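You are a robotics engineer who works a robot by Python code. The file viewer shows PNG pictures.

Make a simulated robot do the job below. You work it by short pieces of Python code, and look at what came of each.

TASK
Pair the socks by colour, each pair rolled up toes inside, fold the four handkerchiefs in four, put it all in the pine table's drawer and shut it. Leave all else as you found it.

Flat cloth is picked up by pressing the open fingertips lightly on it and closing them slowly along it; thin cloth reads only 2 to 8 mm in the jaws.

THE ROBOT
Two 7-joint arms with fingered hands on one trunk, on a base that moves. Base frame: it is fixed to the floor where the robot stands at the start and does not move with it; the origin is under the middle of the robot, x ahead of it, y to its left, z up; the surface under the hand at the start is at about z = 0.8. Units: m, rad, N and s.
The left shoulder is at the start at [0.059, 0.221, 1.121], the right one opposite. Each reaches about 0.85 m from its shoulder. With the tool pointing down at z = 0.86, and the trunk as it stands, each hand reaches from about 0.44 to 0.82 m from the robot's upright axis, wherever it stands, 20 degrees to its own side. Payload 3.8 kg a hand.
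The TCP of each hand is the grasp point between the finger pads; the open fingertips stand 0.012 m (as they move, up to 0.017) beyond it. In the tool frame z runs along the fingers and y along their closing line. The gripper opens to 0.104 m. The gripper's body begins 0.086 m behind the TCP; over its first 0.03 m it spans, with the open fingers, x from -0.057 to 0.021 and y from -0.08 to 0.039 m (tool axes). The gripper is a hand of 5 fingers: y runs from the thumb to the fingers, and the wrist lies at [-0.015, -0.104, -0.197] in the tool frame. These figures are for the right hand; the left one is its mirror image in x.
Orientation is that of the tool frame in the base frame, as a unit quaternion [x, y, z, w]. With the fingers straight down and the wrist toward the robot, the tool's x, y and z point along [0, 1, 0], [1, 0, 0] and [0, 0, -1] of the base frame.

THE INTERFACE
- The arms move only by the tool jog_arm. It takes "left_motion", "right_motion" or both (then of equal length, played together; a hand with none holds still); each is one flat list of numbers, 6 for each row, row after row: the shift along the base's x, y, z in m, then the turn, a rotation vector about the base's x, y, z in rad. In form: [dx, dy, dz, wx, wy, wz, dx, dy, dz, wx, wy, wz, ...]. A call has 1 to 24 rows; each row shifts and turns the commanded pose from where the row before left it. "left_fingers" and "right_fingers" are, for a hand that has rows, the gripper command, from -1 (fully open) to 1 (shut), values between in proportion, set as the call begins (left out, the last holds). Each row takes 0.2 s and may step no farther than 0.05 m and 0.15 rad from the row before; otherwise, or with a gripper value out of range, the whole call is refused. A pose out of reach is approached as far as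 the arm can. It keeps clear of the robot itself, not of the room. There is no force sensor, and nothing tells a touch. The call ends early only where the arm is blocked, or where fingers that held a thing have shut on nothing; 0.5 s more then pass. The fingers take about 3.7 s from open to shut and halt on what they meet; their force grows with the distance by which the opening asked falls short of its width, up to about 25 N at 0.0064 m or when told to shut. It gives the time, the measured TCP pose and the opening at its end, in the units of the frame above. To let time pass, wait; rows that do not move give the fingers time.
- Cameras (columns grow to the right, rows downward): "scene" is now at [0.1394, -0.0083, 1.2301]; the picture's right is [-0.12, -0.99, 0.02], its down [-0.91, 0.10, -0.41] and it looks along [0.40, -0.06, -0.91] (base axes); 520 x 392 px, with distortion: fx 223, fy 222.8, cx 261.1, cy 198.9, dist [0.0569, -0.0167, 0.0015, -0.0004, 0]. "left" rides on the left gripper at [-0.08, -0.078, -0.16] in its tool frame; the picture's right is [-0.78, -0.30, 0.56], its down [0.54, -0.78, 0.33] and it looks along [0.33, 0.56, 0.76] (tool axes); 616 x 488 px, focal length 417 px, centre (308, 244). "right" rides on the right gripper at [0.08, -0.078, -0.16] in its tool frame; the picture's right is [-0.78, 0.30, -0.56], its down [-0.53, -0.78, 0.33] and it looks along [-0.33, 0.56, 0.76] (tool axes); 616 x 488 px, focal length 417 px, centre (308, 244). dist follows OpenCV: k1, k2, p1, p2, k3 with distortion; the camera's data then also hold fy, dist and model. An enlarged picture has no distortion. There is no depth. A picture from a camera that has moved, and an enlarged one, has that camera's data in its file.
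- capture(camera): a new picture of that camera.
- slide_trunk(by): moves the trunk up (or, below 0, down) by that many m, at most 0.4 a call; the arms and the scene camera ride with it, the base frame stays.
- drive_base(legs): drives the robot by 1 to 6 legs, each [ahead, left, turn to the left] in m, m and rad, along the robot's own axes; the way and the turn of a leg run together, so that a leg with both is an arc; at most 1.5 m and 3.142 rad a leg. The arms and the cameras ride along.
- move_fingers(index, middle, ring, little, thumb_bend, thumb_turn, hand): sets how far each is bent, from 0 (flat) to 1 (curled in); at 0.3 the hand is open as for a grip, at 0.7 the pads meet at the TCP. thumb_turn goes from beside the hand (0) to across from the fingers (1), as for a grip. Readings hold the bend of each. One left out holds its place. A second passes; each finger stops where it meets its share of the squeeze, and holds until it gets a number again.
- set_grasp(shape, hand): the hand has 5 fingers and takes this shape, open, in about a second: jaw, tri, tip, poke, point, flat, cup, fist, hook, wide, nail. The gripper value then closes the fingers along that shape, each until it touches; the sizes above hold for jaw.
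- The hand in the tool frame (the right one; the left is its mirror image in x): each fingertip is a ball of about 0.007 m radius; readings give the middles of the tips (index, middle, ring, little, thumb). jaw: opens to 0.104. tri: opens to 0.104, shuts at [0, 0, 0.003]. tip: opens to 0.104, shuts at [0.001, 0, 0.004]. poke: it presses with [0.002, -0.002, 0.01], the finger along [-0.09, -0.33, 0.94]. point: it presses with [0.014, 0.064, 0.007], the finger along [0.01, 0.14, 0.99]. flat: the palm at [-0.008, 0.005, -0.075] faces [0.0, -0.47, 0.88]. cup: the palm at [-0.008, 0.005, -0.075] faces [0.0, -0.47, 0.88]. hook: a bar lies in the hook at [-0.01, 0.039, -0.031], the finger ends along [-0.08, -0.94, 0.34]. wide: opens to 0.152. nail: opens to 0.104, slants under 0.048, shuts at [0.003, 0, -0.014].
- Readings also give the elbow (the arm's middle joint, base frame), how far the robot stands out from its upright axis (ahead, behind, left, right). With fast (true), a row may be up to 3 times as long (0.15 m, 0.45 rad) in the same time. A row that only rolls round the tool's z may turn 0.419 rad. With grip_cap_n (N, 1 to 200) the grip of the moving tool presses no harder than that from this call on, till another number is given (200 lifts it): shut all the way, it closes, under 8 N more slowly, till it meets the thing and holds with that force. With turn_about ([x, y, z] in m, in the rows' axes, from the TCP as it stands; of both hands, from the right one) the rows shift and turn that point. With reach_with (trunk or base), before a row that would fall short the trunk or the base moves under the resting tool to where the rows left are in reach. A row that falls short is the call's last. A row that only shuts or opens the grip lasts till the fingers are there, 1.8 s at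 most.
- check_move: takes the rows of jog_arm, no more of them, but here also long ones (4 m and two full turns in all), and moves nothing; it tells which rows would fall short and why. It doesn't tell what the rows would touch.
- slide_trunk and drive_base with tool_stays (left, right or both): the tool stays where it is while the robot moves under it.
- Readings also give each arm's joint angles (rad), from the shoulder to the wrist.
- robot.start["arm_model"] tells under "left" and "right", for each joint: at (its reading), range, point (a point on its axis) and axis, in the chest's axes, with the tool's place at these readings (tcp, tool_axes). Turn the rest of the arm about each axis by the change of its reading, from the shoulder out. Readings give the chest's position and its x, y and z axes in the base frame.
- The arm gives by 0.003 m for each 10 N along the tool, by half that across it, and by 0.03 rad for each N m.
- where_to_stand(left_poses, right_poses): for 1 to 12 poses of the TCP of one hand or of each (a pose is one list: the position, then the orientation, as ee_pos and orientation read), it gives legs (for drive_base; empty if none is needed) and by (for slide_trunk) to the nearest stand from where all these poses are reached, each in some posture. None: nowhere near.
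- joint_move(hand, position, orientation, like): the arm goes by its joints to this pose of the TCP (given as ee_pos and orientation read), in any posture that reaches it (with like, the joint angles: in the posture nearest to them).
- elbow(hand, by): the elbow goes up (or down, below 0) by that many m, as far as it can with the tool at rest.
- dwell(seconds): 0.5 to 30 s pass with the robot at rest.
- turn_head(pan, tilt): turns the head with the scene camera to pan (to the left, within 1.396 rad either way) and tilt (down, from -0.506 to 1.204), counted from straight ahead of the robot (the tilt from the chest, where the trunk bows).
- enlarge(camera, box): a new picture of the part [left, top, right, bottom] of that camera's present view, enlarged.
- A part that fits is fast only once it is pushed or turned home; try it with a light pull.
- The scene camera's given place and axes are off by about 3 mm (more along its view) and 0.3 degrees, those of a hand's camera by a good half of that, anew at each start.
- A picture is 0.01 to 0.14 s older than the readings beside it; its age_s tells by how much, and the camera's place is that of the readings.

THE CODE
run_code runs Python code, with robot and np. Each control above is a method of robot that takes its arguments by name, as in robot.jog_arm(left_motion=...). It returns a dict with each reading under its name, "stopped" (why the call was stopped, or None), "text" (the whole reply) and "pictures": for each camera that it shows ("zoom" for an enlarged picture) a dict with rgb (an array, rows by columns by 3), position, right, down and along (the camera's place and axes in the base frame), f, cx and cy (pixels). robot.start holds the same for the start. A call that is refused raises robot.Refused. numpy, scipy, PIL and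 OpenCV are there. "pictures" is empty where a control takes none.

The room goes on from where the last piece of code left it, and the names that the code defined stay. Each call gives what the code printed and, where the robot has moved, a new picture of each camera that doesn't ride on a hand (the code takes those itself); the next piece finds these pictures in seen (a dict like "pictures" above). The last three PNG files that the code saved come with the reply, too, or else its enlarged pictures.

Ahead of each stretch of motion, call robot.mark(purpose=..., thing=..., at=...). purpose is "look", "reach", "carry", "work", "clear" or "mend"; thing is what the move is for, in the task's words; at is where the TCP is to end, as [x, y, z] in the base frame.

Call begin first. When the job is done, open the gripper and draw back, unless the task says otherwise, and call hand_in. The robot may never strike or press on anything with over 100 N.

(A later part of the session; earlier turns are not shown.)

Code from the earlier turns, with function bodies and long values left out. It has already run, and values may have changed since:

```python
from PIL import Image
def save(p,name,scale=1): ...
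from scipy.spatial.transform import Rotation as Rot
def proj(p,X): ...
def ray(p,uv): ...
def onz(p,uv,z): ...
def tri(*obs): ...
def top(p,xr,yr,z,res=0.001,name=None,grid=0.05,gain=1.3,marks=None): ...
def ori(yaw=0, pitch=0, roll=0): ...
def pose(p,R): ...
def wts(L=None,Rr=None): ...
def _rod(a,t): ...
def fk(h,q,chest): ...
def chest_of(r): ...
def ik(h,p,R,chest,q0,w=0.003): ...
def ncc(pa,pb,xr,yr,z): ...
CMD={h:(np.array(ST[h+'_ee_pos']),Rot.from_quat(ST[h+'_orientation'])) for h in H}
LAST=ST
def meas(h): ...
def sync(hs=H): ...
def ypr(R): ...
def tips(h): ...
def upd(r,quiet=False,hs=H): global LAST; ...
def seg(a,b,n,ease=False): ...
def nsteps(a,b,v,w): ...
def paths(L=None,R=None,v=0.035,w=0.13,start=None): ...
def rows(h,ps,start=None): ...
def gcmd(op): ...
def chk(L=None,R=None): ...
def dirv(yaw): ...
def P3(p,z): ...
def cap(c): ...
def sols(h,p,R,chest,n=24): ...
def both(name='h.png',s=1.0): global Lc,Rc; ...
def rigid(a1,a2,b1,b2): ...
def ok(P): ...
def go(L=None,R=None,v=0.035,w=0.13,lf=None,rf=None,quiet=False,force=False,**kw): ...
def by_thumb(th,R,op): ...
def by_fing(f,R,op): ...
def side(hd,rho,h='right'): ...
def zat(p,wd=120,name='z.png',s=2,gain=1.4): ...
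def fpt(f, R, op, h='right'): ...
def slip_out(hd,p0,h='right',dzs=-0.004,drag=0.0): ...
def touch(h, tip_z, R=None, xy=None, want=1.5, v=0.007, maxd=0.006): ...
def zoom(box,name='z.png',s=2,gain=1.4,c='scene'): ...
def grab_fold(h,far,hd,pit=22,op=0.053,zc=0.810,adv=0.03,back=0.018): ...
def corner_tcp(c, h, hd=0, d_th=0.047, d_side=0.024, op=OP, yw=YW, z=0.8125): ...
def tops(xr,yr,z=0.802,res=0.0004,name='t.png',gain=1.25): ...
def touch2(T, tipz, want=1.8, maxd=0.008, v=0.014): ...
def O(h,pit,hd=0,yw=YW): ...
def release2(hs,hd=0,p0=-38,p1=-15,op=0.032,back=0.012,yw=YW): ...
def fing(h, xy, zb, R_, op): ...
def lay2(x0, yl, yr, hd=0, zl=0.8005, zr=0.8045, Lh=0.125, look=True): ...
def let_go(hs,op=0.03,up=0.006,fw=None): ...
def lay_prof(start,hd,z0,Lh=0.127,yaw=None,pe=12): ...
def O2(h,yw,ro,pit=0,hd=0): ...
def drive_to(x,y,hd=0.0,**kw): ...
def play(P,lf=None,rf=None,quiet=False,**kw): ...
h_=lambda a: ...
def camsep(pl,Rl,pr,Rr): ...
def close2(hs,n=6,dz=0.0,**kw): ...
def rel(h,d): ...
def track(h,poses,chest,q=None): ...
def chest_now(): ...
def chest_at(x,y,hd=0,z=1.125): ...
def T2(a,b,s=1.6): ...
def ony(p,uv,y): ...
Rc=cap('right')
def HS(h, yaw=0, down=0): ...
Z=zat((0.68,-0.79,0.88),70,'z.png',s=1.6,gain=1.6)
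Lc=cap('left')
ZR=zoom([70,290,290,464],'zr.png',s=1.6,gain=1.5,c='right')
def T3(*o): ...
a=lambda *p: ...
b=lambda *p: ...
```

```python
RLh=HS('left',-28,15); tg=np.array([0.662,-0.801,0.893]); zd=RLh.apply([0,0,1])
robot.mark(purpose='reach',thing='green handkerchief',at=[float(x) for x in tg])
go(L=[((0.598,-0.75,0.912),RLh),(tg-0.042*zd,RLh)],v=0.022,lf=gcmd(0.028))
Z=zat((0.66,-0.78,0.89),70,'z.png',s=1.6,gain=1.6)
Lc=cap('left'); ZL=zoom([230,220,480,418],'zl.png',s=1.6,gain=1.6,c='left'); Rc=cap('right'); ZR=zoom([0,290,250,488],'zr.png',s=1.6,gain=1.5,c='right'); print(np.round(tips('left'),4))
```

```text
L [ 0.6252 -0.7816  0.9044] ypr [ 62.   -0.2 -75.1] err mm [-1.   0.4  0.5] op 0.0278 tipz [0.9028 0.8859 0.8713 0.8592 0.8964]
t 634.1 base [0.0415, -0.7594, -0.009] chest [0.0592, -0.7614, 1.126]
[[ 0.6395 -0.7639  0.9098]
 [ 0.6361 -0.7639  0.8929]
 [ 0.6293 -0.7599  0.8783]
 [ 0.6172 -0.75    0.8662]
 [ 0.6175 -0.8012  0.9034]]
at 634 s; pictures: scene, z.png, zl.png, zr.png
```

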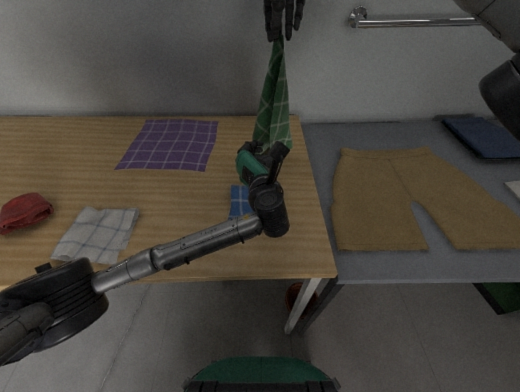

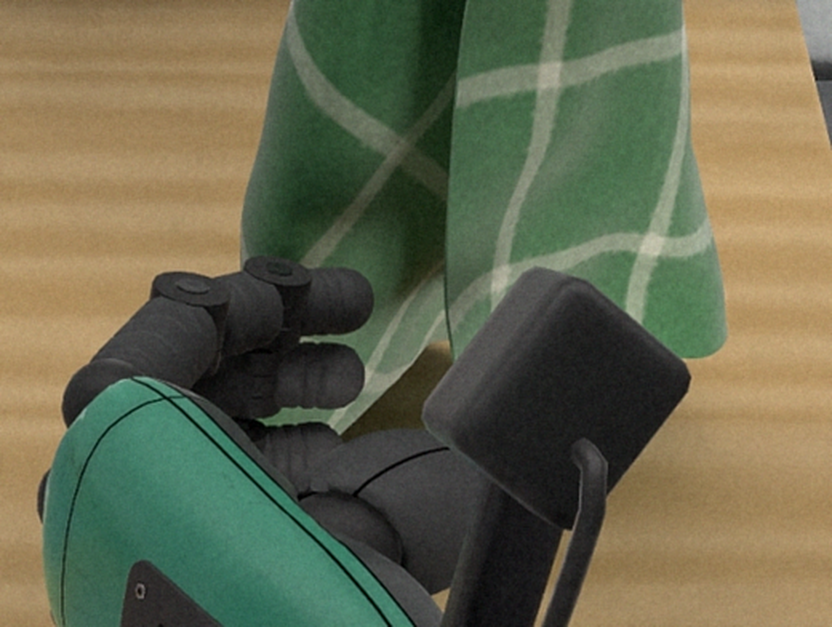

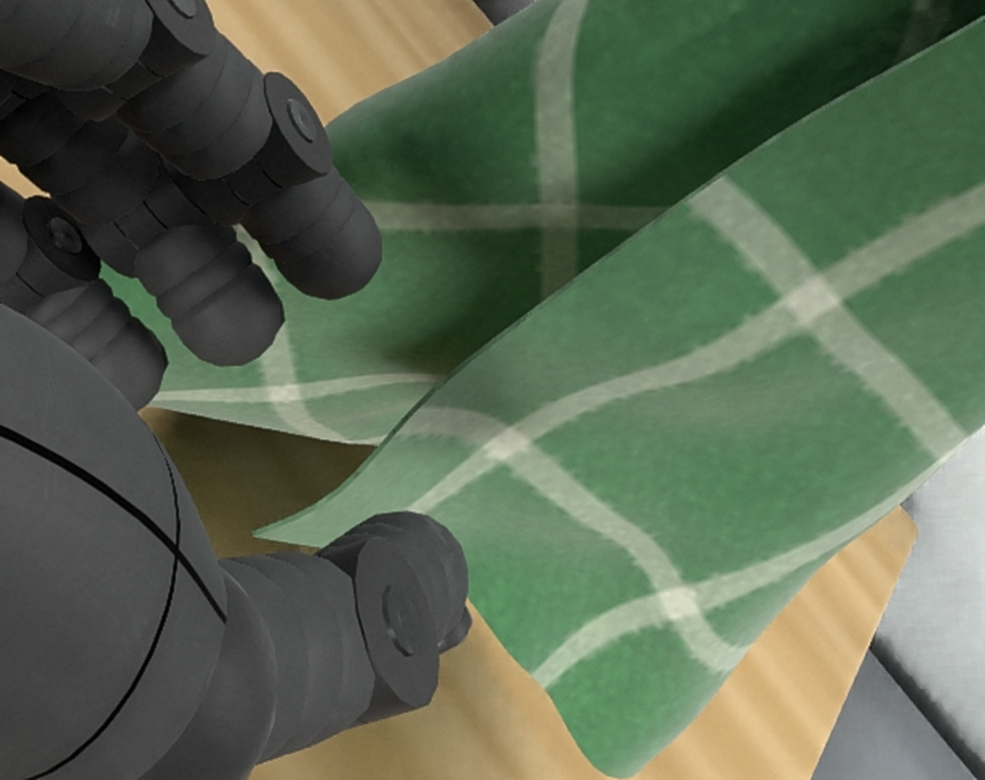

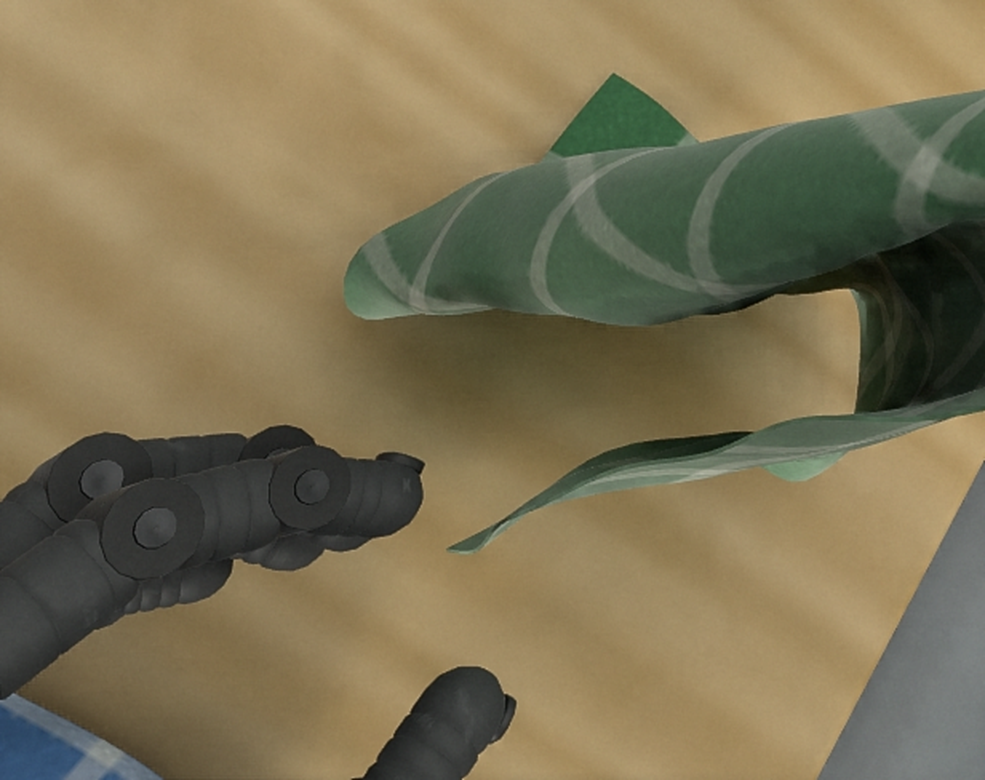

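```python
print('c11',T3((Z,a(503,275)),(ZL,a(505,445))),'A',T3((ZR,a(448,549)),(ZL,a(253,534))))
go(L=[(tg+[0.001,0,-0.002],RLh)],v=0.014)
ZL=zoom([230,220,480,418],'zl.png',s=1.4,gain=1.6,c='left'); ZR=zoom([0,290,250,488],'zr.png',s=1.4,gain=1.5,c='right'); print(np.round(tips('left'),4))
```

```text
c11 (array([ 0.7598, -0.8053,  0.8267]), array([0.0006, 0.0006])) A (array([ 0.6474, -0.7856,  0.8586]), array([0.0029, 0.0029]))
L [ 0.6628 -0.8012  0.8912] ypr [ 62.   -0.2 -75.1] err mm [-0.2 -0.2  0.2] op 0.0278 tipz [0.8896 0.8727 0.8581 0.846  0.8832]
t 635.6 base [0.0415, -0.7594, -0.009] chest [0.0597, -0.7614, 1.1252]
[[ 0.6771 -0.7835  0.8966]
 [ 0.6737 -0.7835  0.8797]
 [ 0.6669 -0.7795  0.8651]
 [ 0.6548 -0.7696  0.853 ]
 [ 0.6551 -0.8208  0.8902]]
at 636 s; pictures: scene, zl.png, zr.png
```

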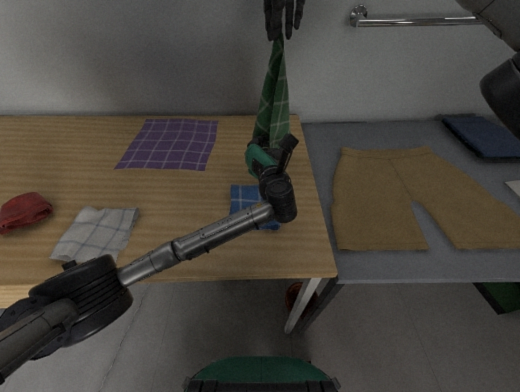

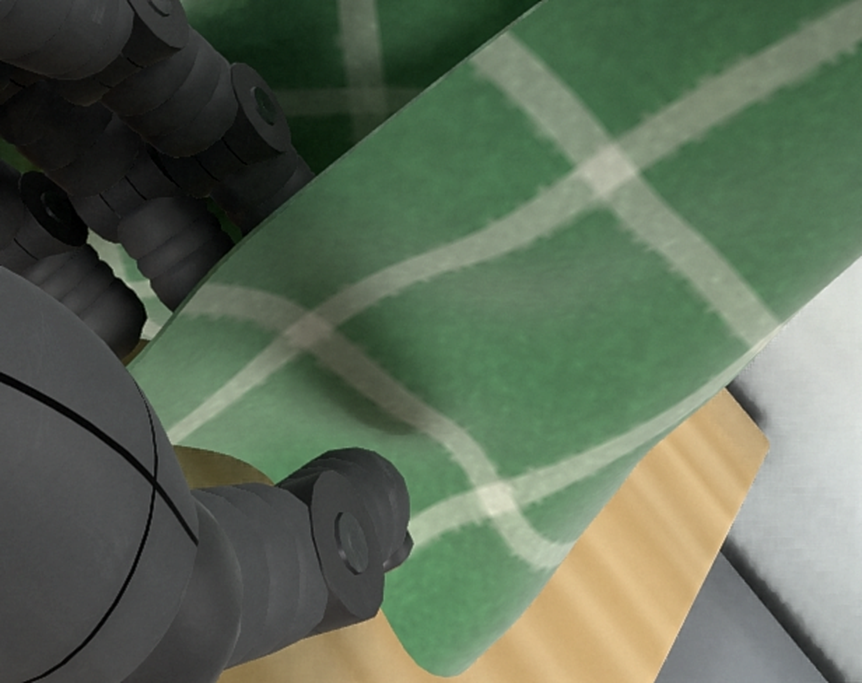

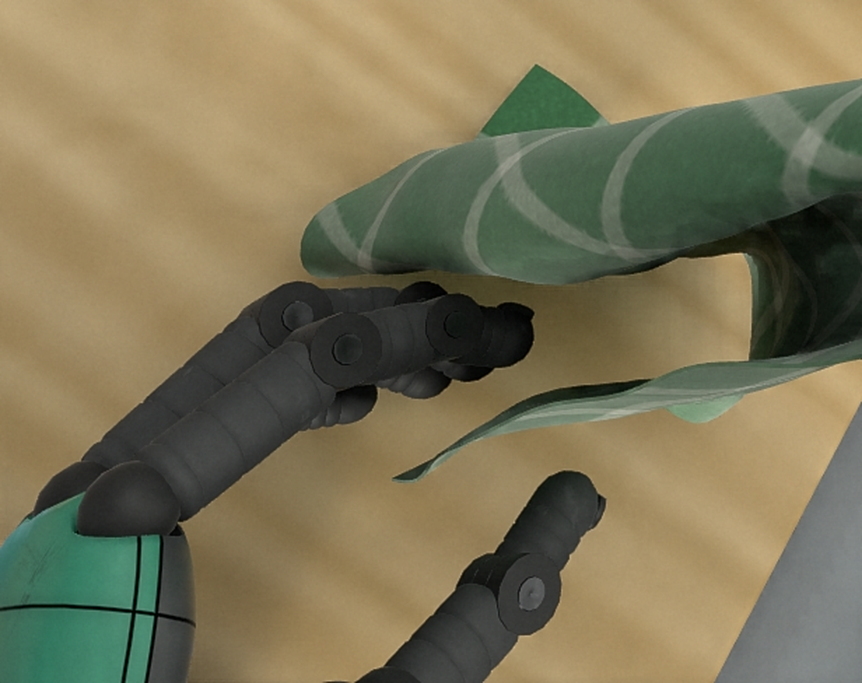

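```python
close2(['left'],6,quiet=True)
zoom([230,220,480,418],'zl.png',s=1.2,gain=1.6,c='left'); print(LAST['left_opening'])
from scipy.spatial.transform import Slerp
RLv=O('left',0,0,yw=6); sl=Slerp([0,1],Rot.concatenate([RLh,RLv]))
Lp=[((0.66,-0.755,0.925),sl(0.25)),((0.66,-0.715,0.985),sl(0.6)),((0.66,-0.70,1.07),sl(1.0))]
Rp=[((0.69,-0.815,1.11),ori(8)),((0.675,-0.865,1.10),ori(6)),((0.66,-0.895,1.075),ori(6))]
for l,r in zip(Lp,Rp): print(round(np.linalg.norm(np.array(l[0])-r[0]),3),round(camsep(l[0],l[1],r[0],r[1]),3))
robot.mark(purpose='work',thing='green handkerchief',at=[0.66,-0.70,1.07])
go(L=Lp,R=Rp,v=0.022,w=0.13)
both('h.png'); Z=zat((0.66,-0.80,0.96),190,'z.png',s=2,gain=1.5)
```

```text
0.0
0.197 0.22
0.19 0.13
0.195 0.052
L [ 0.6584 -0.7007  1.0705] ypr [-6.3  0.2 -0. ] err mm [-1.6 -0.7  0.5] op 0.0 tipz [1.0574 1.057  1.0635 1.075  1.0599]
R [ 0.6595 -0.8953  1.0748] ypr [ 5.9 -0.2  0.3] err mm [-0.5 -0.3 -0.2] op 0.0012 tipz [1.0641 1.0649 1.0661 1.0793 1.0682]
t 641.3 base [0.0415, -0.7595, -0.009] chest [0.0597, -0.7617, 1.1257]
at 642 s; pictures: scene, zl.png, h.png, z.png
```

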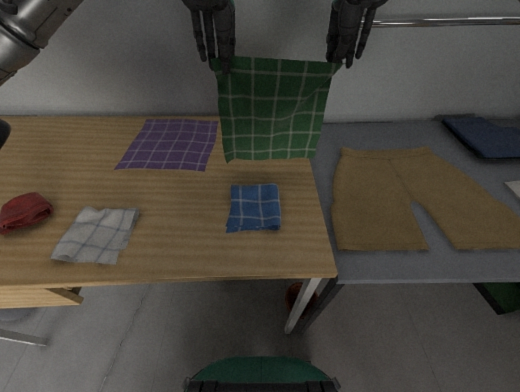

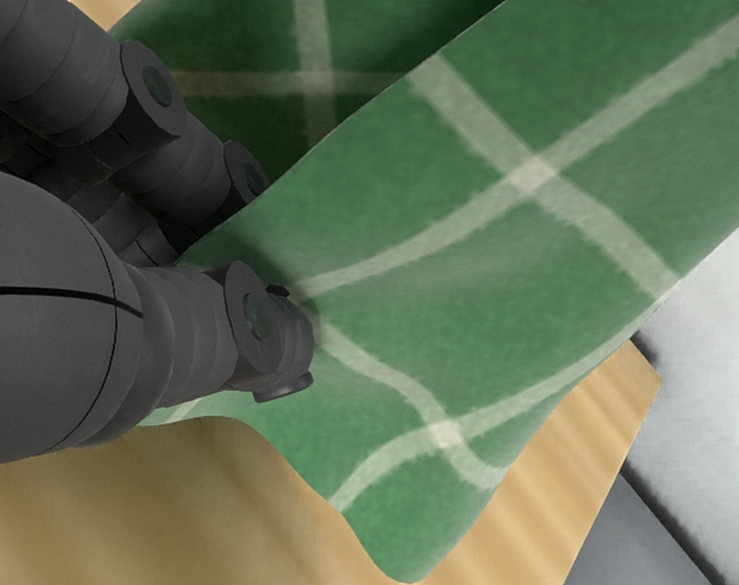

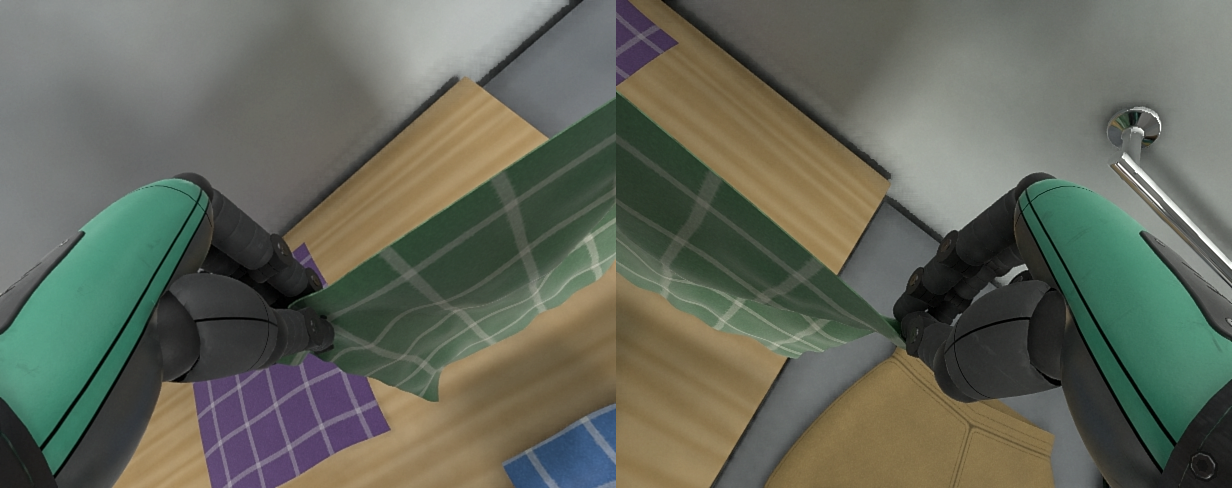

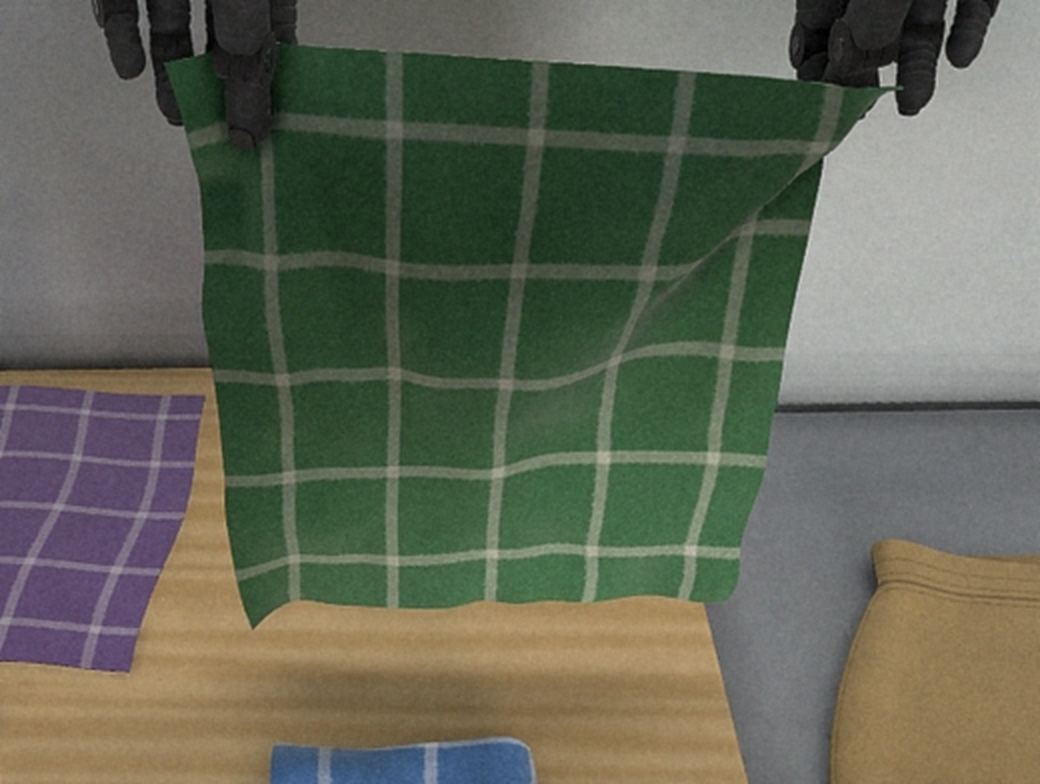

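```python
Z=zat((0.66,-0.80,0.85),130,'z.png',s=1.6,gain=1.5); both('h.png')
```

```text
at 643 s; pictures: z.png, h.png
```

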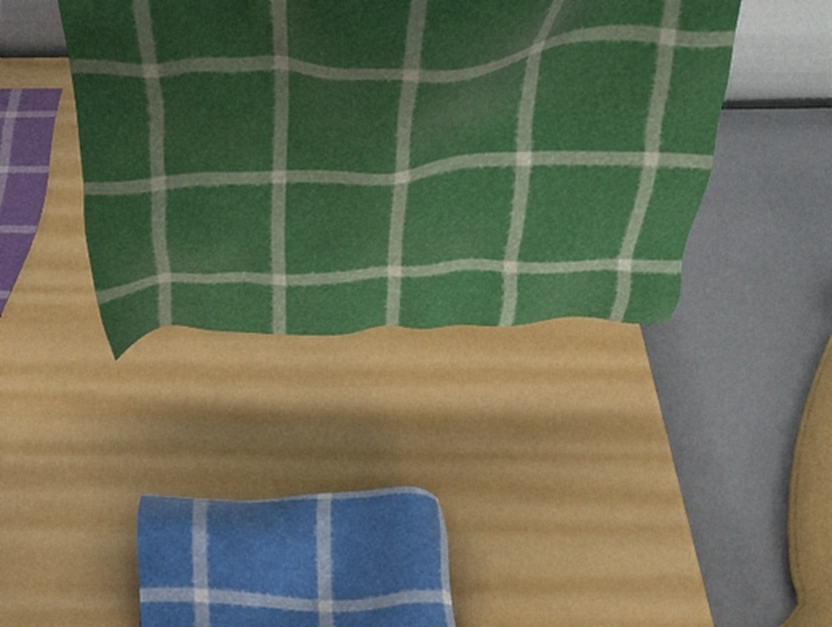

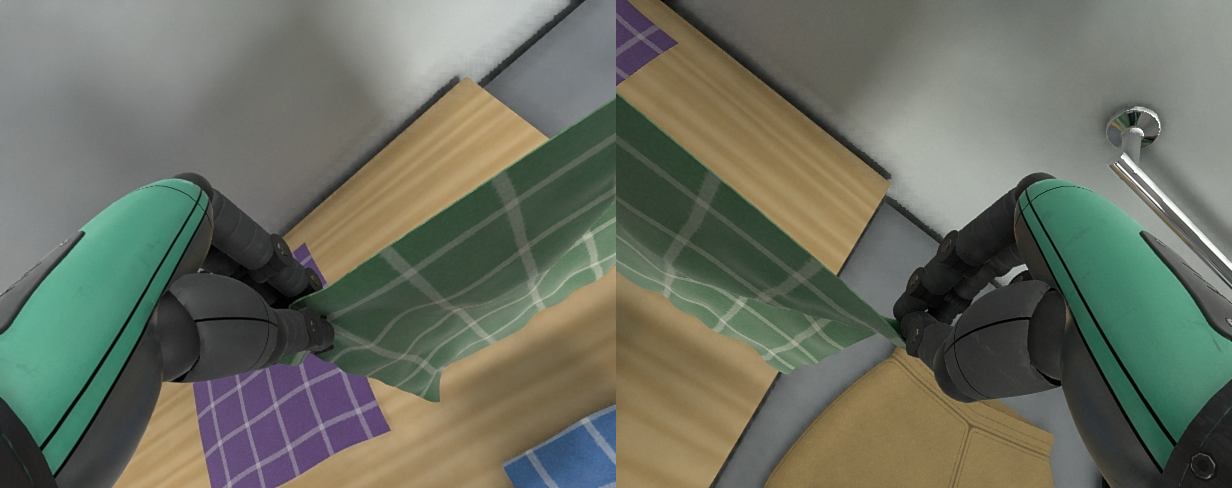

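```python
print('left corner',T3((Z,a(116,360)),(Lc,(438,402))))
print('right corner',T3((Z,a(672,320)),(Rc,(787-616,373))))
for uv in [(165,325),(393,325),(619,322),(683,265),(712,162)]:
    d=ray(Z,a(*uv)); print(uv,np.round(Z['position']+d*(0.66-Z['position'][0])/d[0],4))
print('edge',onz(Z,a(640,325),0.802),onz(Z,a(710,620),0.802),onz(Rc,(775-616,380),0.802),onz(Rc,(710-616,487),0.802))
print('blue',onz(Z,a(140,495),0.812),onz(Z,a(425,488),0.815))
```

```text
left corner (array([ 0.6449, -0.6728,  0.8408]), array([0.0007, 0.0007]))
right corner (array([ 0.6645, -0.9059,  0.8443]), array([0.0014, 0.0014]))
(165, 325) [ 0.66   -0.6934  0.8464]
(393, 325) [ 0.66   -0.7891  0.846 ]
(619, 322) [ 0.66   -0.8839  0.8472]
(683, 265) [ 0.66   -0.9051  0.8769]
(712, 162) [ 0.66   -0.9069  0.9253]
edge [ 0.7103 -0.9072  0.802 ] [ 0.5369 -0.9104  0.802 ] [ 0.6632 -0.9069  0.802 ] [ 0.5663 -0.9096  0.802 ]
blue [ 0.595  -0.6844  0.812 ] [ 0.5955 -0.8012  0.815 ]
at 643 s; pictures: none, as the robot has not moved
```

```python
prof=[(0.636,1.042,0),(0.654,1.024,0),(0.688,1.004,-3),(0.733,0.967,-8),(0.770,0.93,-12),(0.776,0.912,-14)]
robot.mark(purpose='work',thing='green handkerchief',at=[0.776,-0.917,0.915])
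go(L=[((x,-0.724+0.02*(x-0.636),z-0.002),O('left',p,0,yw=6)) for x,z,p in prof],R=[((x,-0.919+0.02*(x-0.636),z+0.006),O('right',p,0,yw=6)) for x,z,p in prof],v=0.018)
both('h.png'); Z=zat((0.70,-0.81,0.83),130,'z.png',s=1.8,gain=1.5)
```

```text
L [ 0.7746 -0.7215  0.9105] ypr [ -6.2 -14.    1.5] err mm [-1.4 -0.3  0.5] op 0.0 tipz [0.9004 0.8998 0.9042 0.9165 0.8991]
R [ 0.7756 -0.9167  0.918 ] ypr [  6.4 -14.   -1.2] err mm [-0.4 -0.5  0. ] op 0.0012 tipz [0.9085 0.9098 0.9101 0.9238 0.911 ]
t 646.6 base [0.0415, -0.7594, -0.009] chest [0.0596, -0.7614, 1.1261]
at 647 s; pictures: scene, h.png, z.png
```

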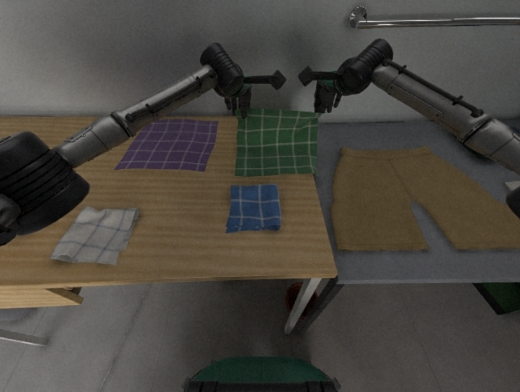

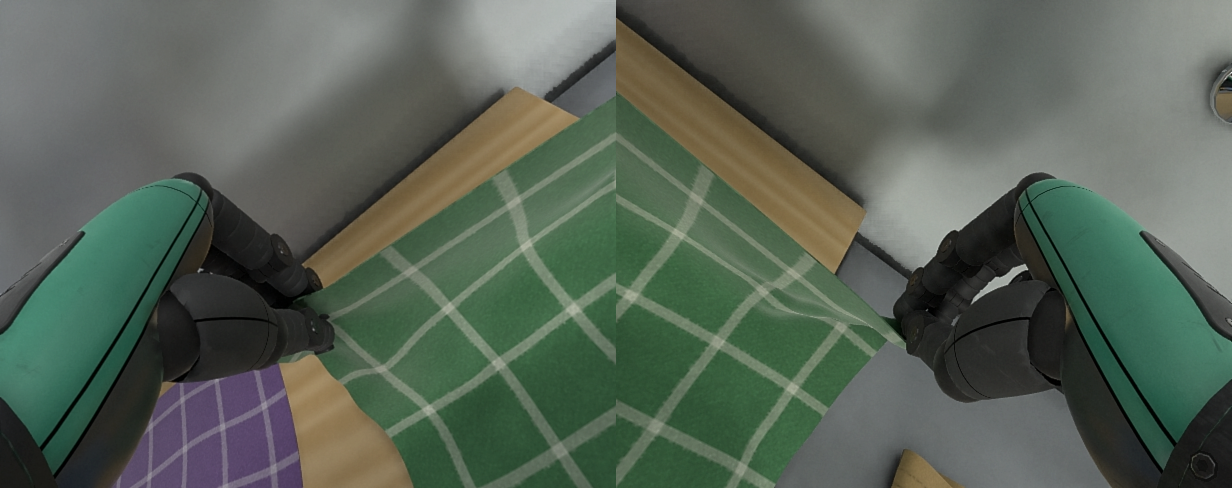

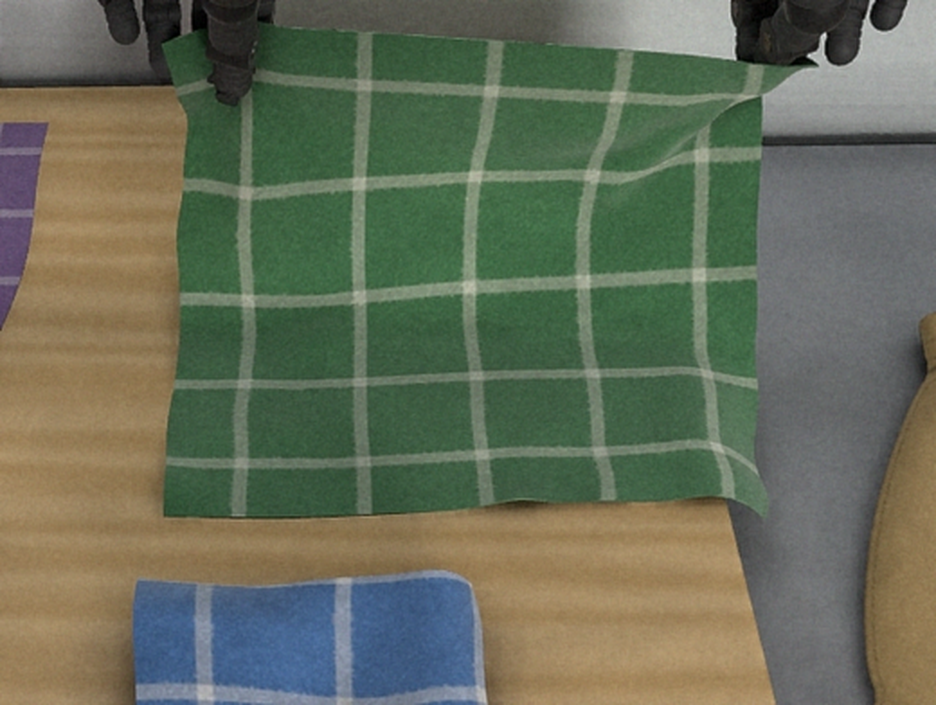

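```python
s=lambda *p:np.array(p)/1.8
for uv in [(163,517),(239,517),(486,504),(608,500),(728,499)]: print(uv,np.round(onz(Z,s(*uv),0.802),4))
print(np.round(onz(Z,s(767,517),0.79),4),np.round(onz(Z,s(756,383),0.796),4))
```

```text
(163, 517) [ 0.6369 -0.6903  0.802 ]
(239, 517) [ 0.6368 -0.7196  0.802 ]
(486, 504) [ 0.6433 -0.8153  0.802 ]
(608, 500) [ 0.6453 -0.8629  0.802 ]
(728, 499) [ 0.6456 -0.9097  0.802 ]
[ 0.6476 -0.9276  0.79  ] [ 0.7207 -0.9339  0.796 ]
at 647 s; pictures: none, as the robot has not moved
```

```python
prof=[(0.745,0.899,-19),(0.705,0.875,-27),(0.676,0.847,-33),(0.664,0.829,-36)]
robot.mark(purpose='work',thing='green handkerchief',at=[0.67,-0.915,0.833])
go(L=[((x,-0.720,z-0.002),O('left',p,0,yw=6)) for x,z,p in prof],R=[((x+0.006,-0.915,z+0.004),O('right',p,0,yw=6)) for x,z,p in prof],v=0.016)
both('h.png'); Z=zat((0.70,-0.81,0.81),130,'z.png',s=1.8,gain=1.5)
tops((0.58,0.80),((-0.86,-0.66),(-0.97,-0.77)),0.806,0.0004)
```

```text
L [ 0.6625 -0.72    0.8275] ypr [ -7.6 -35.7   4.3] err mm [-1.5  0.   0.5] op 0.0 tipz [0.8207 0.8189 0.8222 0.8343 0.8154]
R [ 0.6698 -0.9152  0.833 ] ypr [  7.1 -36.   -4.1] err mm [-0.2 -0.2  0. ] op 0.0006 tipz [0.8256 0.8274 0.8264 0.8392 0.8256]
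t 649.6 base [0.0415, -0.7594, -0.009] chest [0.0596, -0.7614, 1.1256]
at 650 s; pictures: scene, h.png, z.png, t.png
```

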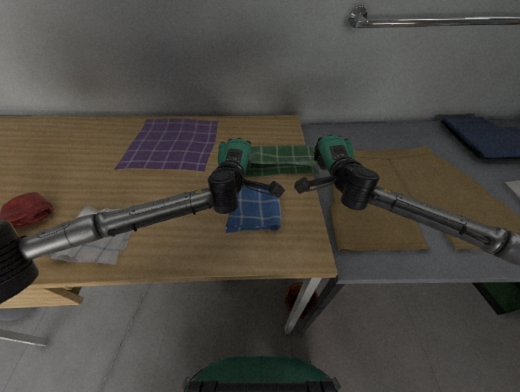

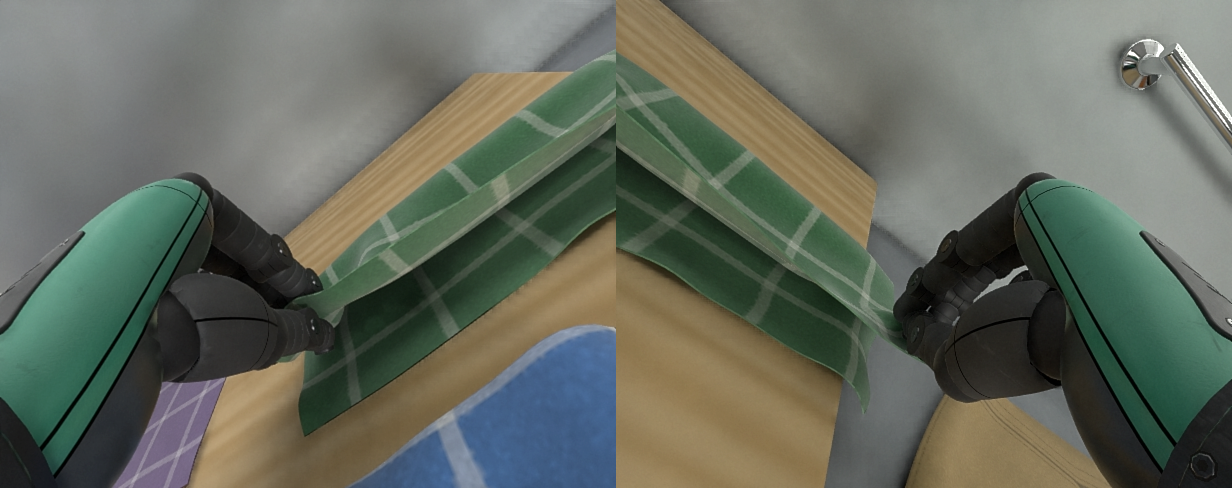

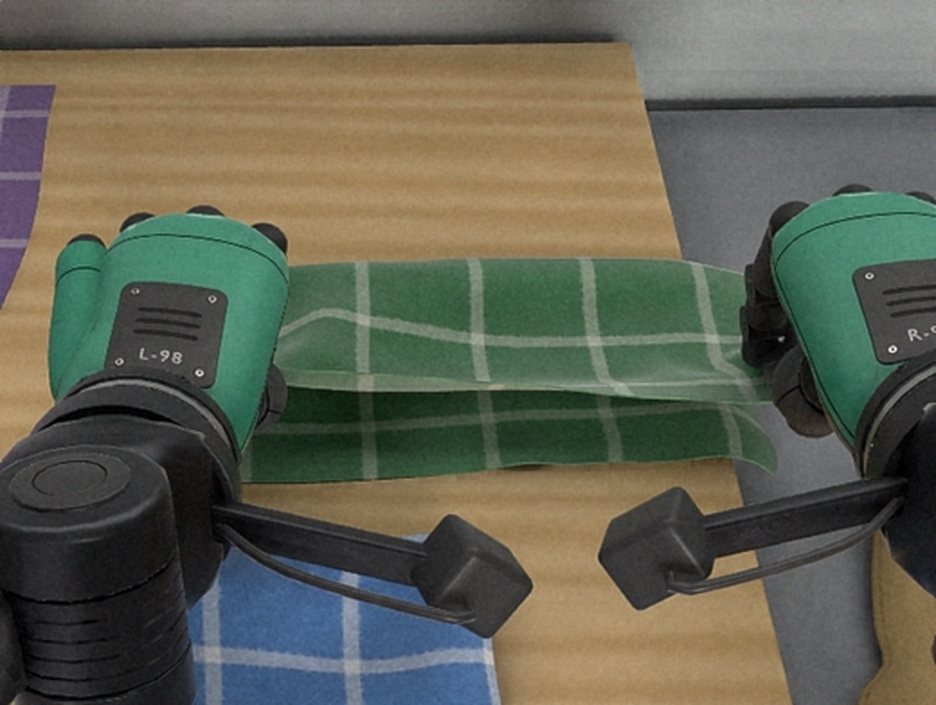

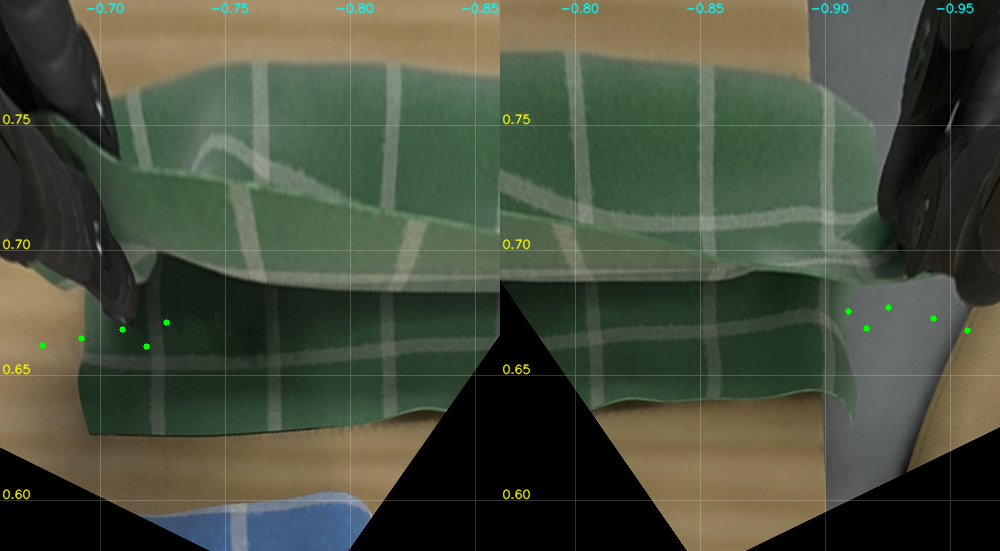

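```python
print('stripe2 mid',T3((Z,s(480,341)),(Rc,(716-616,183))), 'stripe2 r',T3((Z,s(594,343)),(Rc,(794-616,247))))
print('stripe2 l',T3((Z,s(363,320)),(Lc,(471,190))))
print('fold',np.round(onz(Z,s(475,259),0.815),4),np.round(onz(Z,s(585,258),0.815),4))
print('edge top',T3((Z,s(366,376)),(Lc,(388,249))),T3((Z,s(488,384)),(Lc,(497,175))))
print('low edge',np.round(onz(Z,s(369,480),0.802),4),np.round(onz(Z,s(615,463),0.802),4))
```

```text
stripe2 mid (array([ 0.6952, -0.81  ,  0.8183]), array([0.0025, 0.0025])) stripe2 r (array([ 0.7037, -0.8562,  0.8105]), array([0.0032, 0.0032]))
stripe2 l (array([ 0.687 , -0.7876,  0.8286]), array([0.024, 0.024]))
fold [ 0.7546 -0.8129  0.815 ] [ 0.755  -0.8597  0.815 ]
edge top (array([ 0.6606, -0.7669,  0.8338]), array([0.0012, 0.0012])) (array([ 0.6517, -0.8146,  0.8358]), array([0.0031, 0.0031]))
low edge [ 0.6361 -0.7669  0.802 ] [ 0.6449 -0.8627  0.802 ]
at 650 s; pictures: none, as the robot has not moved
```

```python
robot.mark(purpose='clear',thing='green handkerchief',at=[0.635,-0.915,0.875])
P={}
for h in ('left','right'):
    R_=CMD[h][1]; t0=CMD[h][0]+R_.apply([0,-0.005,0.003])
    P[h]=[(by_thumb(t0+[dx,0,dz],R_,o),R_) for dx,dz,o in [(0.003,0.0,-0.002),(0.004,0.001,0.004),(0.001,0.001,0.010),(-0.007,0.002,0.016),(-0.018,0.003,0.022),(-0.03,0.008,0.026),(-0.038,0.022,0.026),(-0.04,0.04,0.026)]]
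play(P,lf=gcmd(0.026),rf=gcmd(0.026))
both('h.png'); Z=zat((0.70,-0.81,0.81),130,'z.png',s=1.8,gain=1.5)
```

```text
L [ 0.6346 -0.7209  0.8769] ypr [ -7.6 -35.7   4.4] err mm [-1.5  0.7  1.1] op 0.0273 tipz [0.8782 0.8788 0.8835 0.8957 0.855 ]
R [ 0.6409 -0.9145  0.8818] ypr [  7.1 -36.   -4.3] err mm [-1.2 -1.1  0. ] op 0.0258 tipz [0.8838 0.8842 0.8884 0.8997 0.8602]
t 651.7 base [0.0415, -0.7594, -0.009] chest [0.0597, -0.7614, 1.1254]
at 652 s; pictures: scene, h.png, z.png
```

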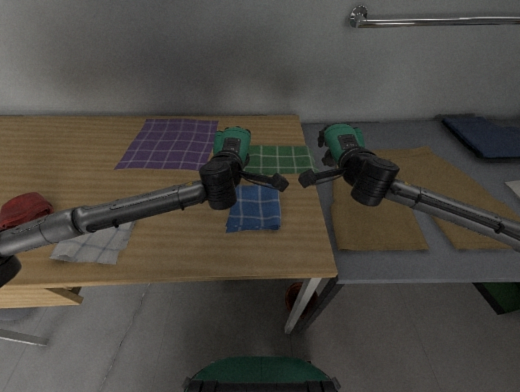

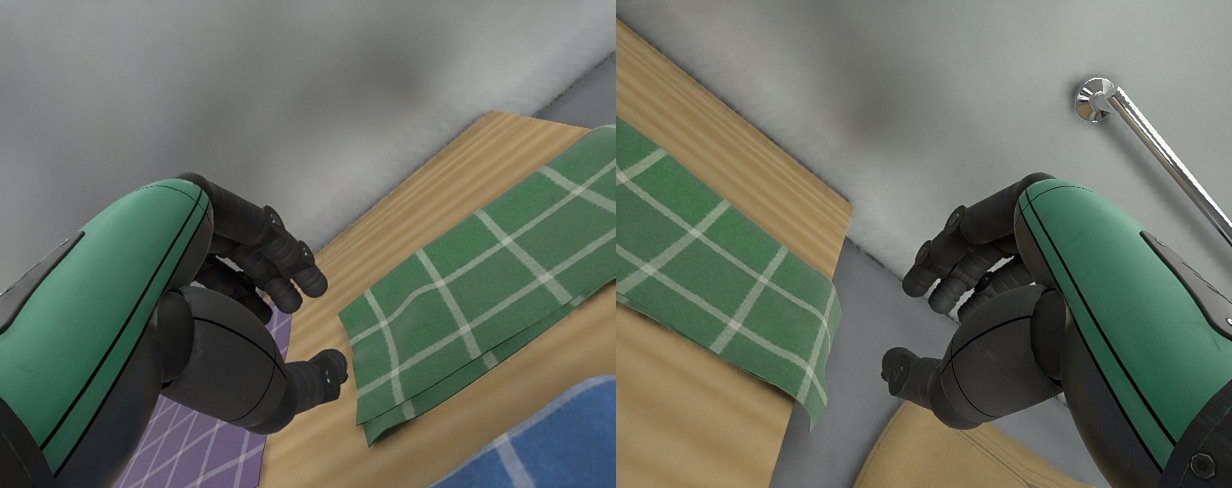

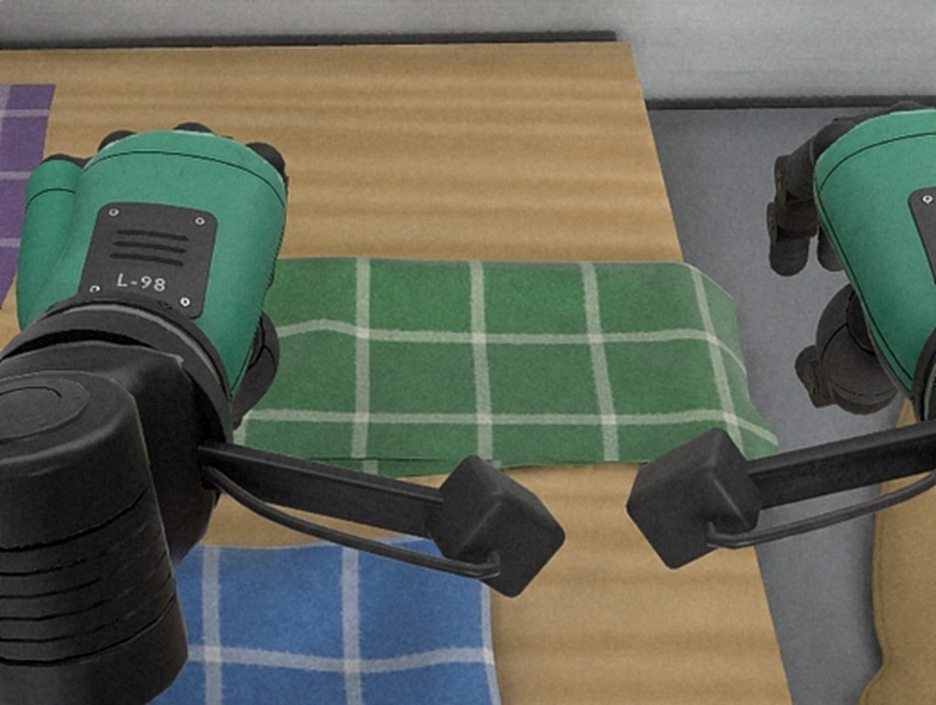

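```python
def OS(p,yaw=90,h='right'):
    # flip about base x; p<0: wrist outward
    sg=1 if h=='right' else -1
    return Rot.from_euler('x',-sg*p,degrees=True)*ori(sg*yaw)
print(np.allclose(OS(-45).as_matrix(),ori(90,-45).as_matrix()))
for bx,by,yaw in [(0.11,-0.73,80),(0.11,-0.76,75),(0.10,-0.76,70),(0.12,-0.74,85)]:
    ch=chest_at(bx,by); print(bx,by,yaw)
    ps=[((0.69,-0.955,0.81),OS(-45,yaw)),((0.69,-0.905,0.80),OS(-45,yaw)),((0.69,-0.81,0.90),OS(0,yaw)),((0.69,-0.70,0.83),OS(38,yaw)),((0.69,-0.67,0.85),OS(38,yaw))]
    track('right',ps,ch)
```

```text
True
0.11 -0.73 80
[ 0.69  -0.955  0.81 ] [ 1.24  0.67 -1.36  0.58 -0.26  1.51  1.31] err 0.0007 elbow [ 0.389 -1.109  1.004]
[ 0.69  -0.905  0.8  ] [ 1.21  0.67 -1.37  0.73 -0.26  1.36  1.32] err 0.0 elbow [ 0.385 -1.108  0.997]
[ 0.69 -0.81  0.9 ] [ 1.8   0.65 -1.72  1.36 -1.02  1.    2.28] err 0.0002 elbow [ 0.419 -1.105  1.129]
[ 0.69 -0.7   0.83] [ 1.81 -0.14 -2.01  0.78 -1.3   1.26  2.59] err 0.0001 elbow [ 0.455 -0.884  1.124]
[ 0.69 -0.67  0.85] [ 1.8  -0.26 -1.99  0.6  -1.28  1.32  2.55] err 0.0001 elbow [ 0.445 -0.849  1.122]
0.11 -0.76 75
[ 0.69  -0.955  0.81 ] [ 1.21  0.75 -1.36  0.81 -0.24  1.31  1.4 ] err 0.0004 elbow [ 0.374 -1.158  1.004]
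[ 0.69  -0.905  0.8  ] [ 1.19  0.71 -1.37  0.9  -0.24  1.19  1.4 ] err 0.0 elbow [ 0.377 -1.149  0.996]
[ 0.69 -0.81  0.9 ] [ 1.87  0.6  -1.82  1.4  -1.03  0.88  2.44] err 0.0002 elbow [ 0.426 -1.122  1.143]
[ 0.69 -0.7   0.83] [ 1.81 -0.24 -2.08  0.69 -1.26  1.23  2.67] err 0.0002 elbow [ 0.447 -0.884  1.124]
[ 0.69 -0.67  0.85] [ 1.74 -0.37 -1.89  0.45 -1.42  1.34  2.61] err 0.0009 elbow [ 0.431 -0.848  1.108]
0.1 -0.76 70
[ 0.69  -0.955  0.81 ] [ 1.21  0.75 -1.37  0.81 -0.23  1.26  1.46] err 0.0004 elbow [ 0.365 -1.157  1.004]
[ 0.69  -0.905  0.8  ] [ 1.19  0.71 -1.37  0.9  -0.23  1.13  1.46] err 0.0 elbow [ 0.368 -1.148  0.997]
[ 0.69 -0.81  0.9 ] [ 1.9   0.59 -1.87  1.39 -1.04  0.83  2.52] err 0.0002 elbow [ 0.417 -1.118  1.151]
[ 0.69 -0.7   0.83] [ 1.82 -0.26 -2.12  0.67 -1.26  1.19  2.75] err 0.0002 elbow [ 0.435 -0.88   1.125]
[ 0.69 -0.67  0.85] [ 1.72 -0.37 -1.84  0.45 -1.53  1.33  2.69] err 0.0017 elbow [ 0.421 -0.848  1.105]
0.12 -0.74 85
[ 0.69  -0.955  0.81 ] [ 1.23  0.69 -1.37  0.65 -0.27  1.52  1.25] err 0.0006 elbow [ 0.395 -1.123  1.004]
[ 0.69  -0.905  0.8  ] [ 1.21  0.67 -1.37  0.77 -0.27  1.38  1.25] err 0.0 elbow [ 0.394 -1.12   0.997]
[ 0.69 -0.81  0.9 ] [ 1.8   0.63 -1.72  1.36 -1.    1.03  2.22] err 0.0002 elbow [ 0.432 -1.11   1.128]
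[ 0.69 -0.7   0.83] [ 1.79 -0.17 -2.    0.73 -1.26  1.3   2.5 ] err 0.0002 elbow [ 0.463 -0.884  1.12 ]
[ 0.69 -0.67  0.85] [ 1.78 -0.31 -1.98  0.52 -1.24  1.37  2.45] err 0.0001 elbow [ 0.449 -0.845  1.116]
at 652 s; pictures: none, as the robot has not moved
```

```python
RP=OS(-45,80)
robot.mark(purpose='reach',thing='green handkerchief',at=[0.685,-0.965,0.815])
go(L=[((0.60,-0.62,0.905),O('left',-20,0,yw=8)),((0.57,-0.52,0.91),O('left',-8,0,yw=10))],R=[((0.63,-0.97,0.885),OS(-20,45)*ori(0).inv()*ori(0,-15)),((0.615,-0.998,0.85),RP)],v=0.035,w=0.14,rf=gcmd(0.04),quiet=True)
drive_to(0.11,-0.73,0)
go(R=[((0.685,-0.965,0.818),RP)],v=0.015)
Z=zat((0.69,-0.92,0.80),80,'z.png',s=1.6); Rc=cap('right'); ZR=zoom([170,230,370,388],'zr.png',s=1.6,gain=1.3,c='right'); print(np.round(tips('right'),4))
```

```text
L [ 0.6381 -0.4889  0.9106] ypr [-10.1  -7.8   1.3] err mm [0. 0. 0.] op 0.0273 tipz [0.9027 0.9023 0.9069 0.9197 0.8975]
R [ 0.6855 -0.9667  0.8505] ypr [ 75.9 -44.1  10. ] err mm [0. 0. 0.] op 0.0389 tipz [0.8599 0.8584 0.859  0.8671 0.8224]
t 657.1 base [0.1077, -0.7334, -0.004] chest [0.1292, -0.7306, 1.1251]
R [ 0.6836 -0.9649  0.8183] ypr [ 75.9 -44.2   9.9] err mm [-1.4  0.1  0.3] op 0.0389 tipz [0.8277 0.8263 0.8269 0.835  0.7901]
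t 658.3 base [0.1074, -0.7336, -0.004] chest [0.1281, -0.7311, 1.1251]
[[ 0.6819 -0.9425  0.8347]
 [ 0.6982 -0.9443  0.8333]
 [ 0.7163 -0.9495  0.8339]
 [ 0.731  -0.9581  0.842 ]
 [ 0.6783 -0.982   0.7971]]
at 658 s; pictures: scene, z.png, zr.png
```

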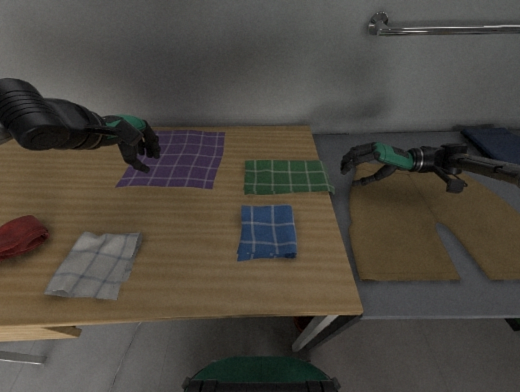

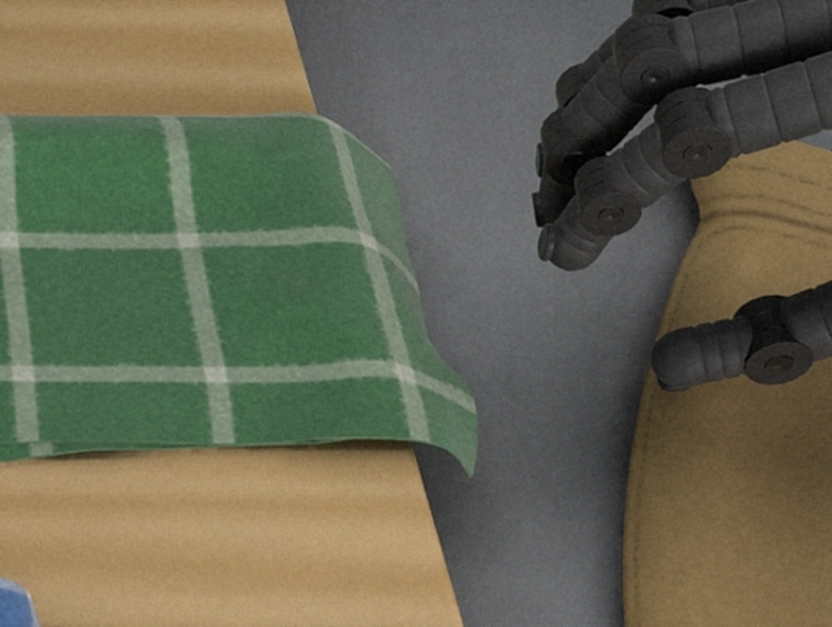

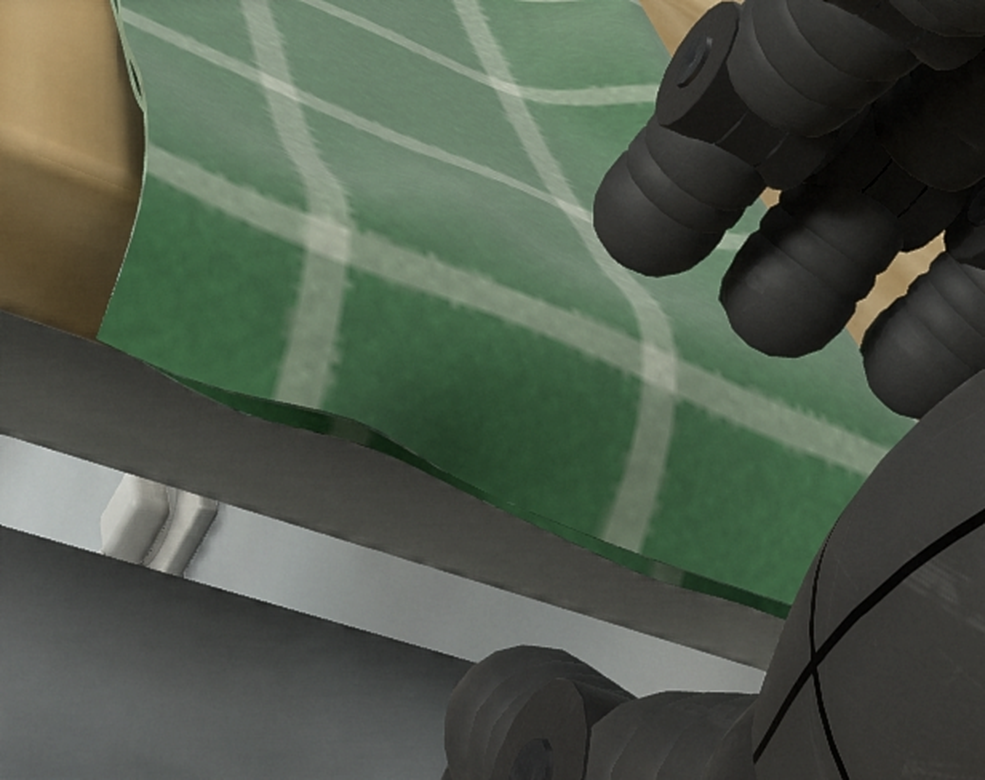

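```python
print('corner',T2((472,479),(98,340)))
print('s1 end',T2((476,408),(303,405)))
print('s2 end',T2((418,290),(622,548)))
print('c11',T2((404,372),(326,238)),'c21',T2((368,240),(658,365)))
print('table edge',np.round(onz(ZR,a(0,120),0.802),4),np.round(onz(Z,a(440,540),0.802),4))
for uv in [(340,432),(450,487),(665,577)]: print(np.round(ony(ZR,a(*uv),-0.925),4))
Image.fromarray(np.clip(Rc['rgb']*1.4,0,255).astype('uint8')).resize((1232,976),Image.LANCZOS).save('r.png')
```

```text
corner (array([ 0.6439, -0.9257,  0.7911]), array([0.0003, 0.0003]))
s1 end (array([ 0.6654, -0.9304,  0.7941]), array([0.0004, 0.0004]))
s2 end (array([ 0.7119, -0.9256,  0.7889]), array([0.0004, 0.0004]))
c11 (array([ 0.6665, -0.9094,  0.8052]), array([0.0006, 0.0006])) c21 (array([ 0.7133, -0.9084,  0.8058]), array([0.001, 0.001]))
table edge [ 0.6282 -0.9055  0.802 ] [ 0.6152 -0.9092  0.802 ]
[ 0.6732 -0.925   0.7903]
[ 0.6883 -0.925   0.7884]
[ 0.7193 -0.925   0.7866]
at 658 s; pictures: r.png
```

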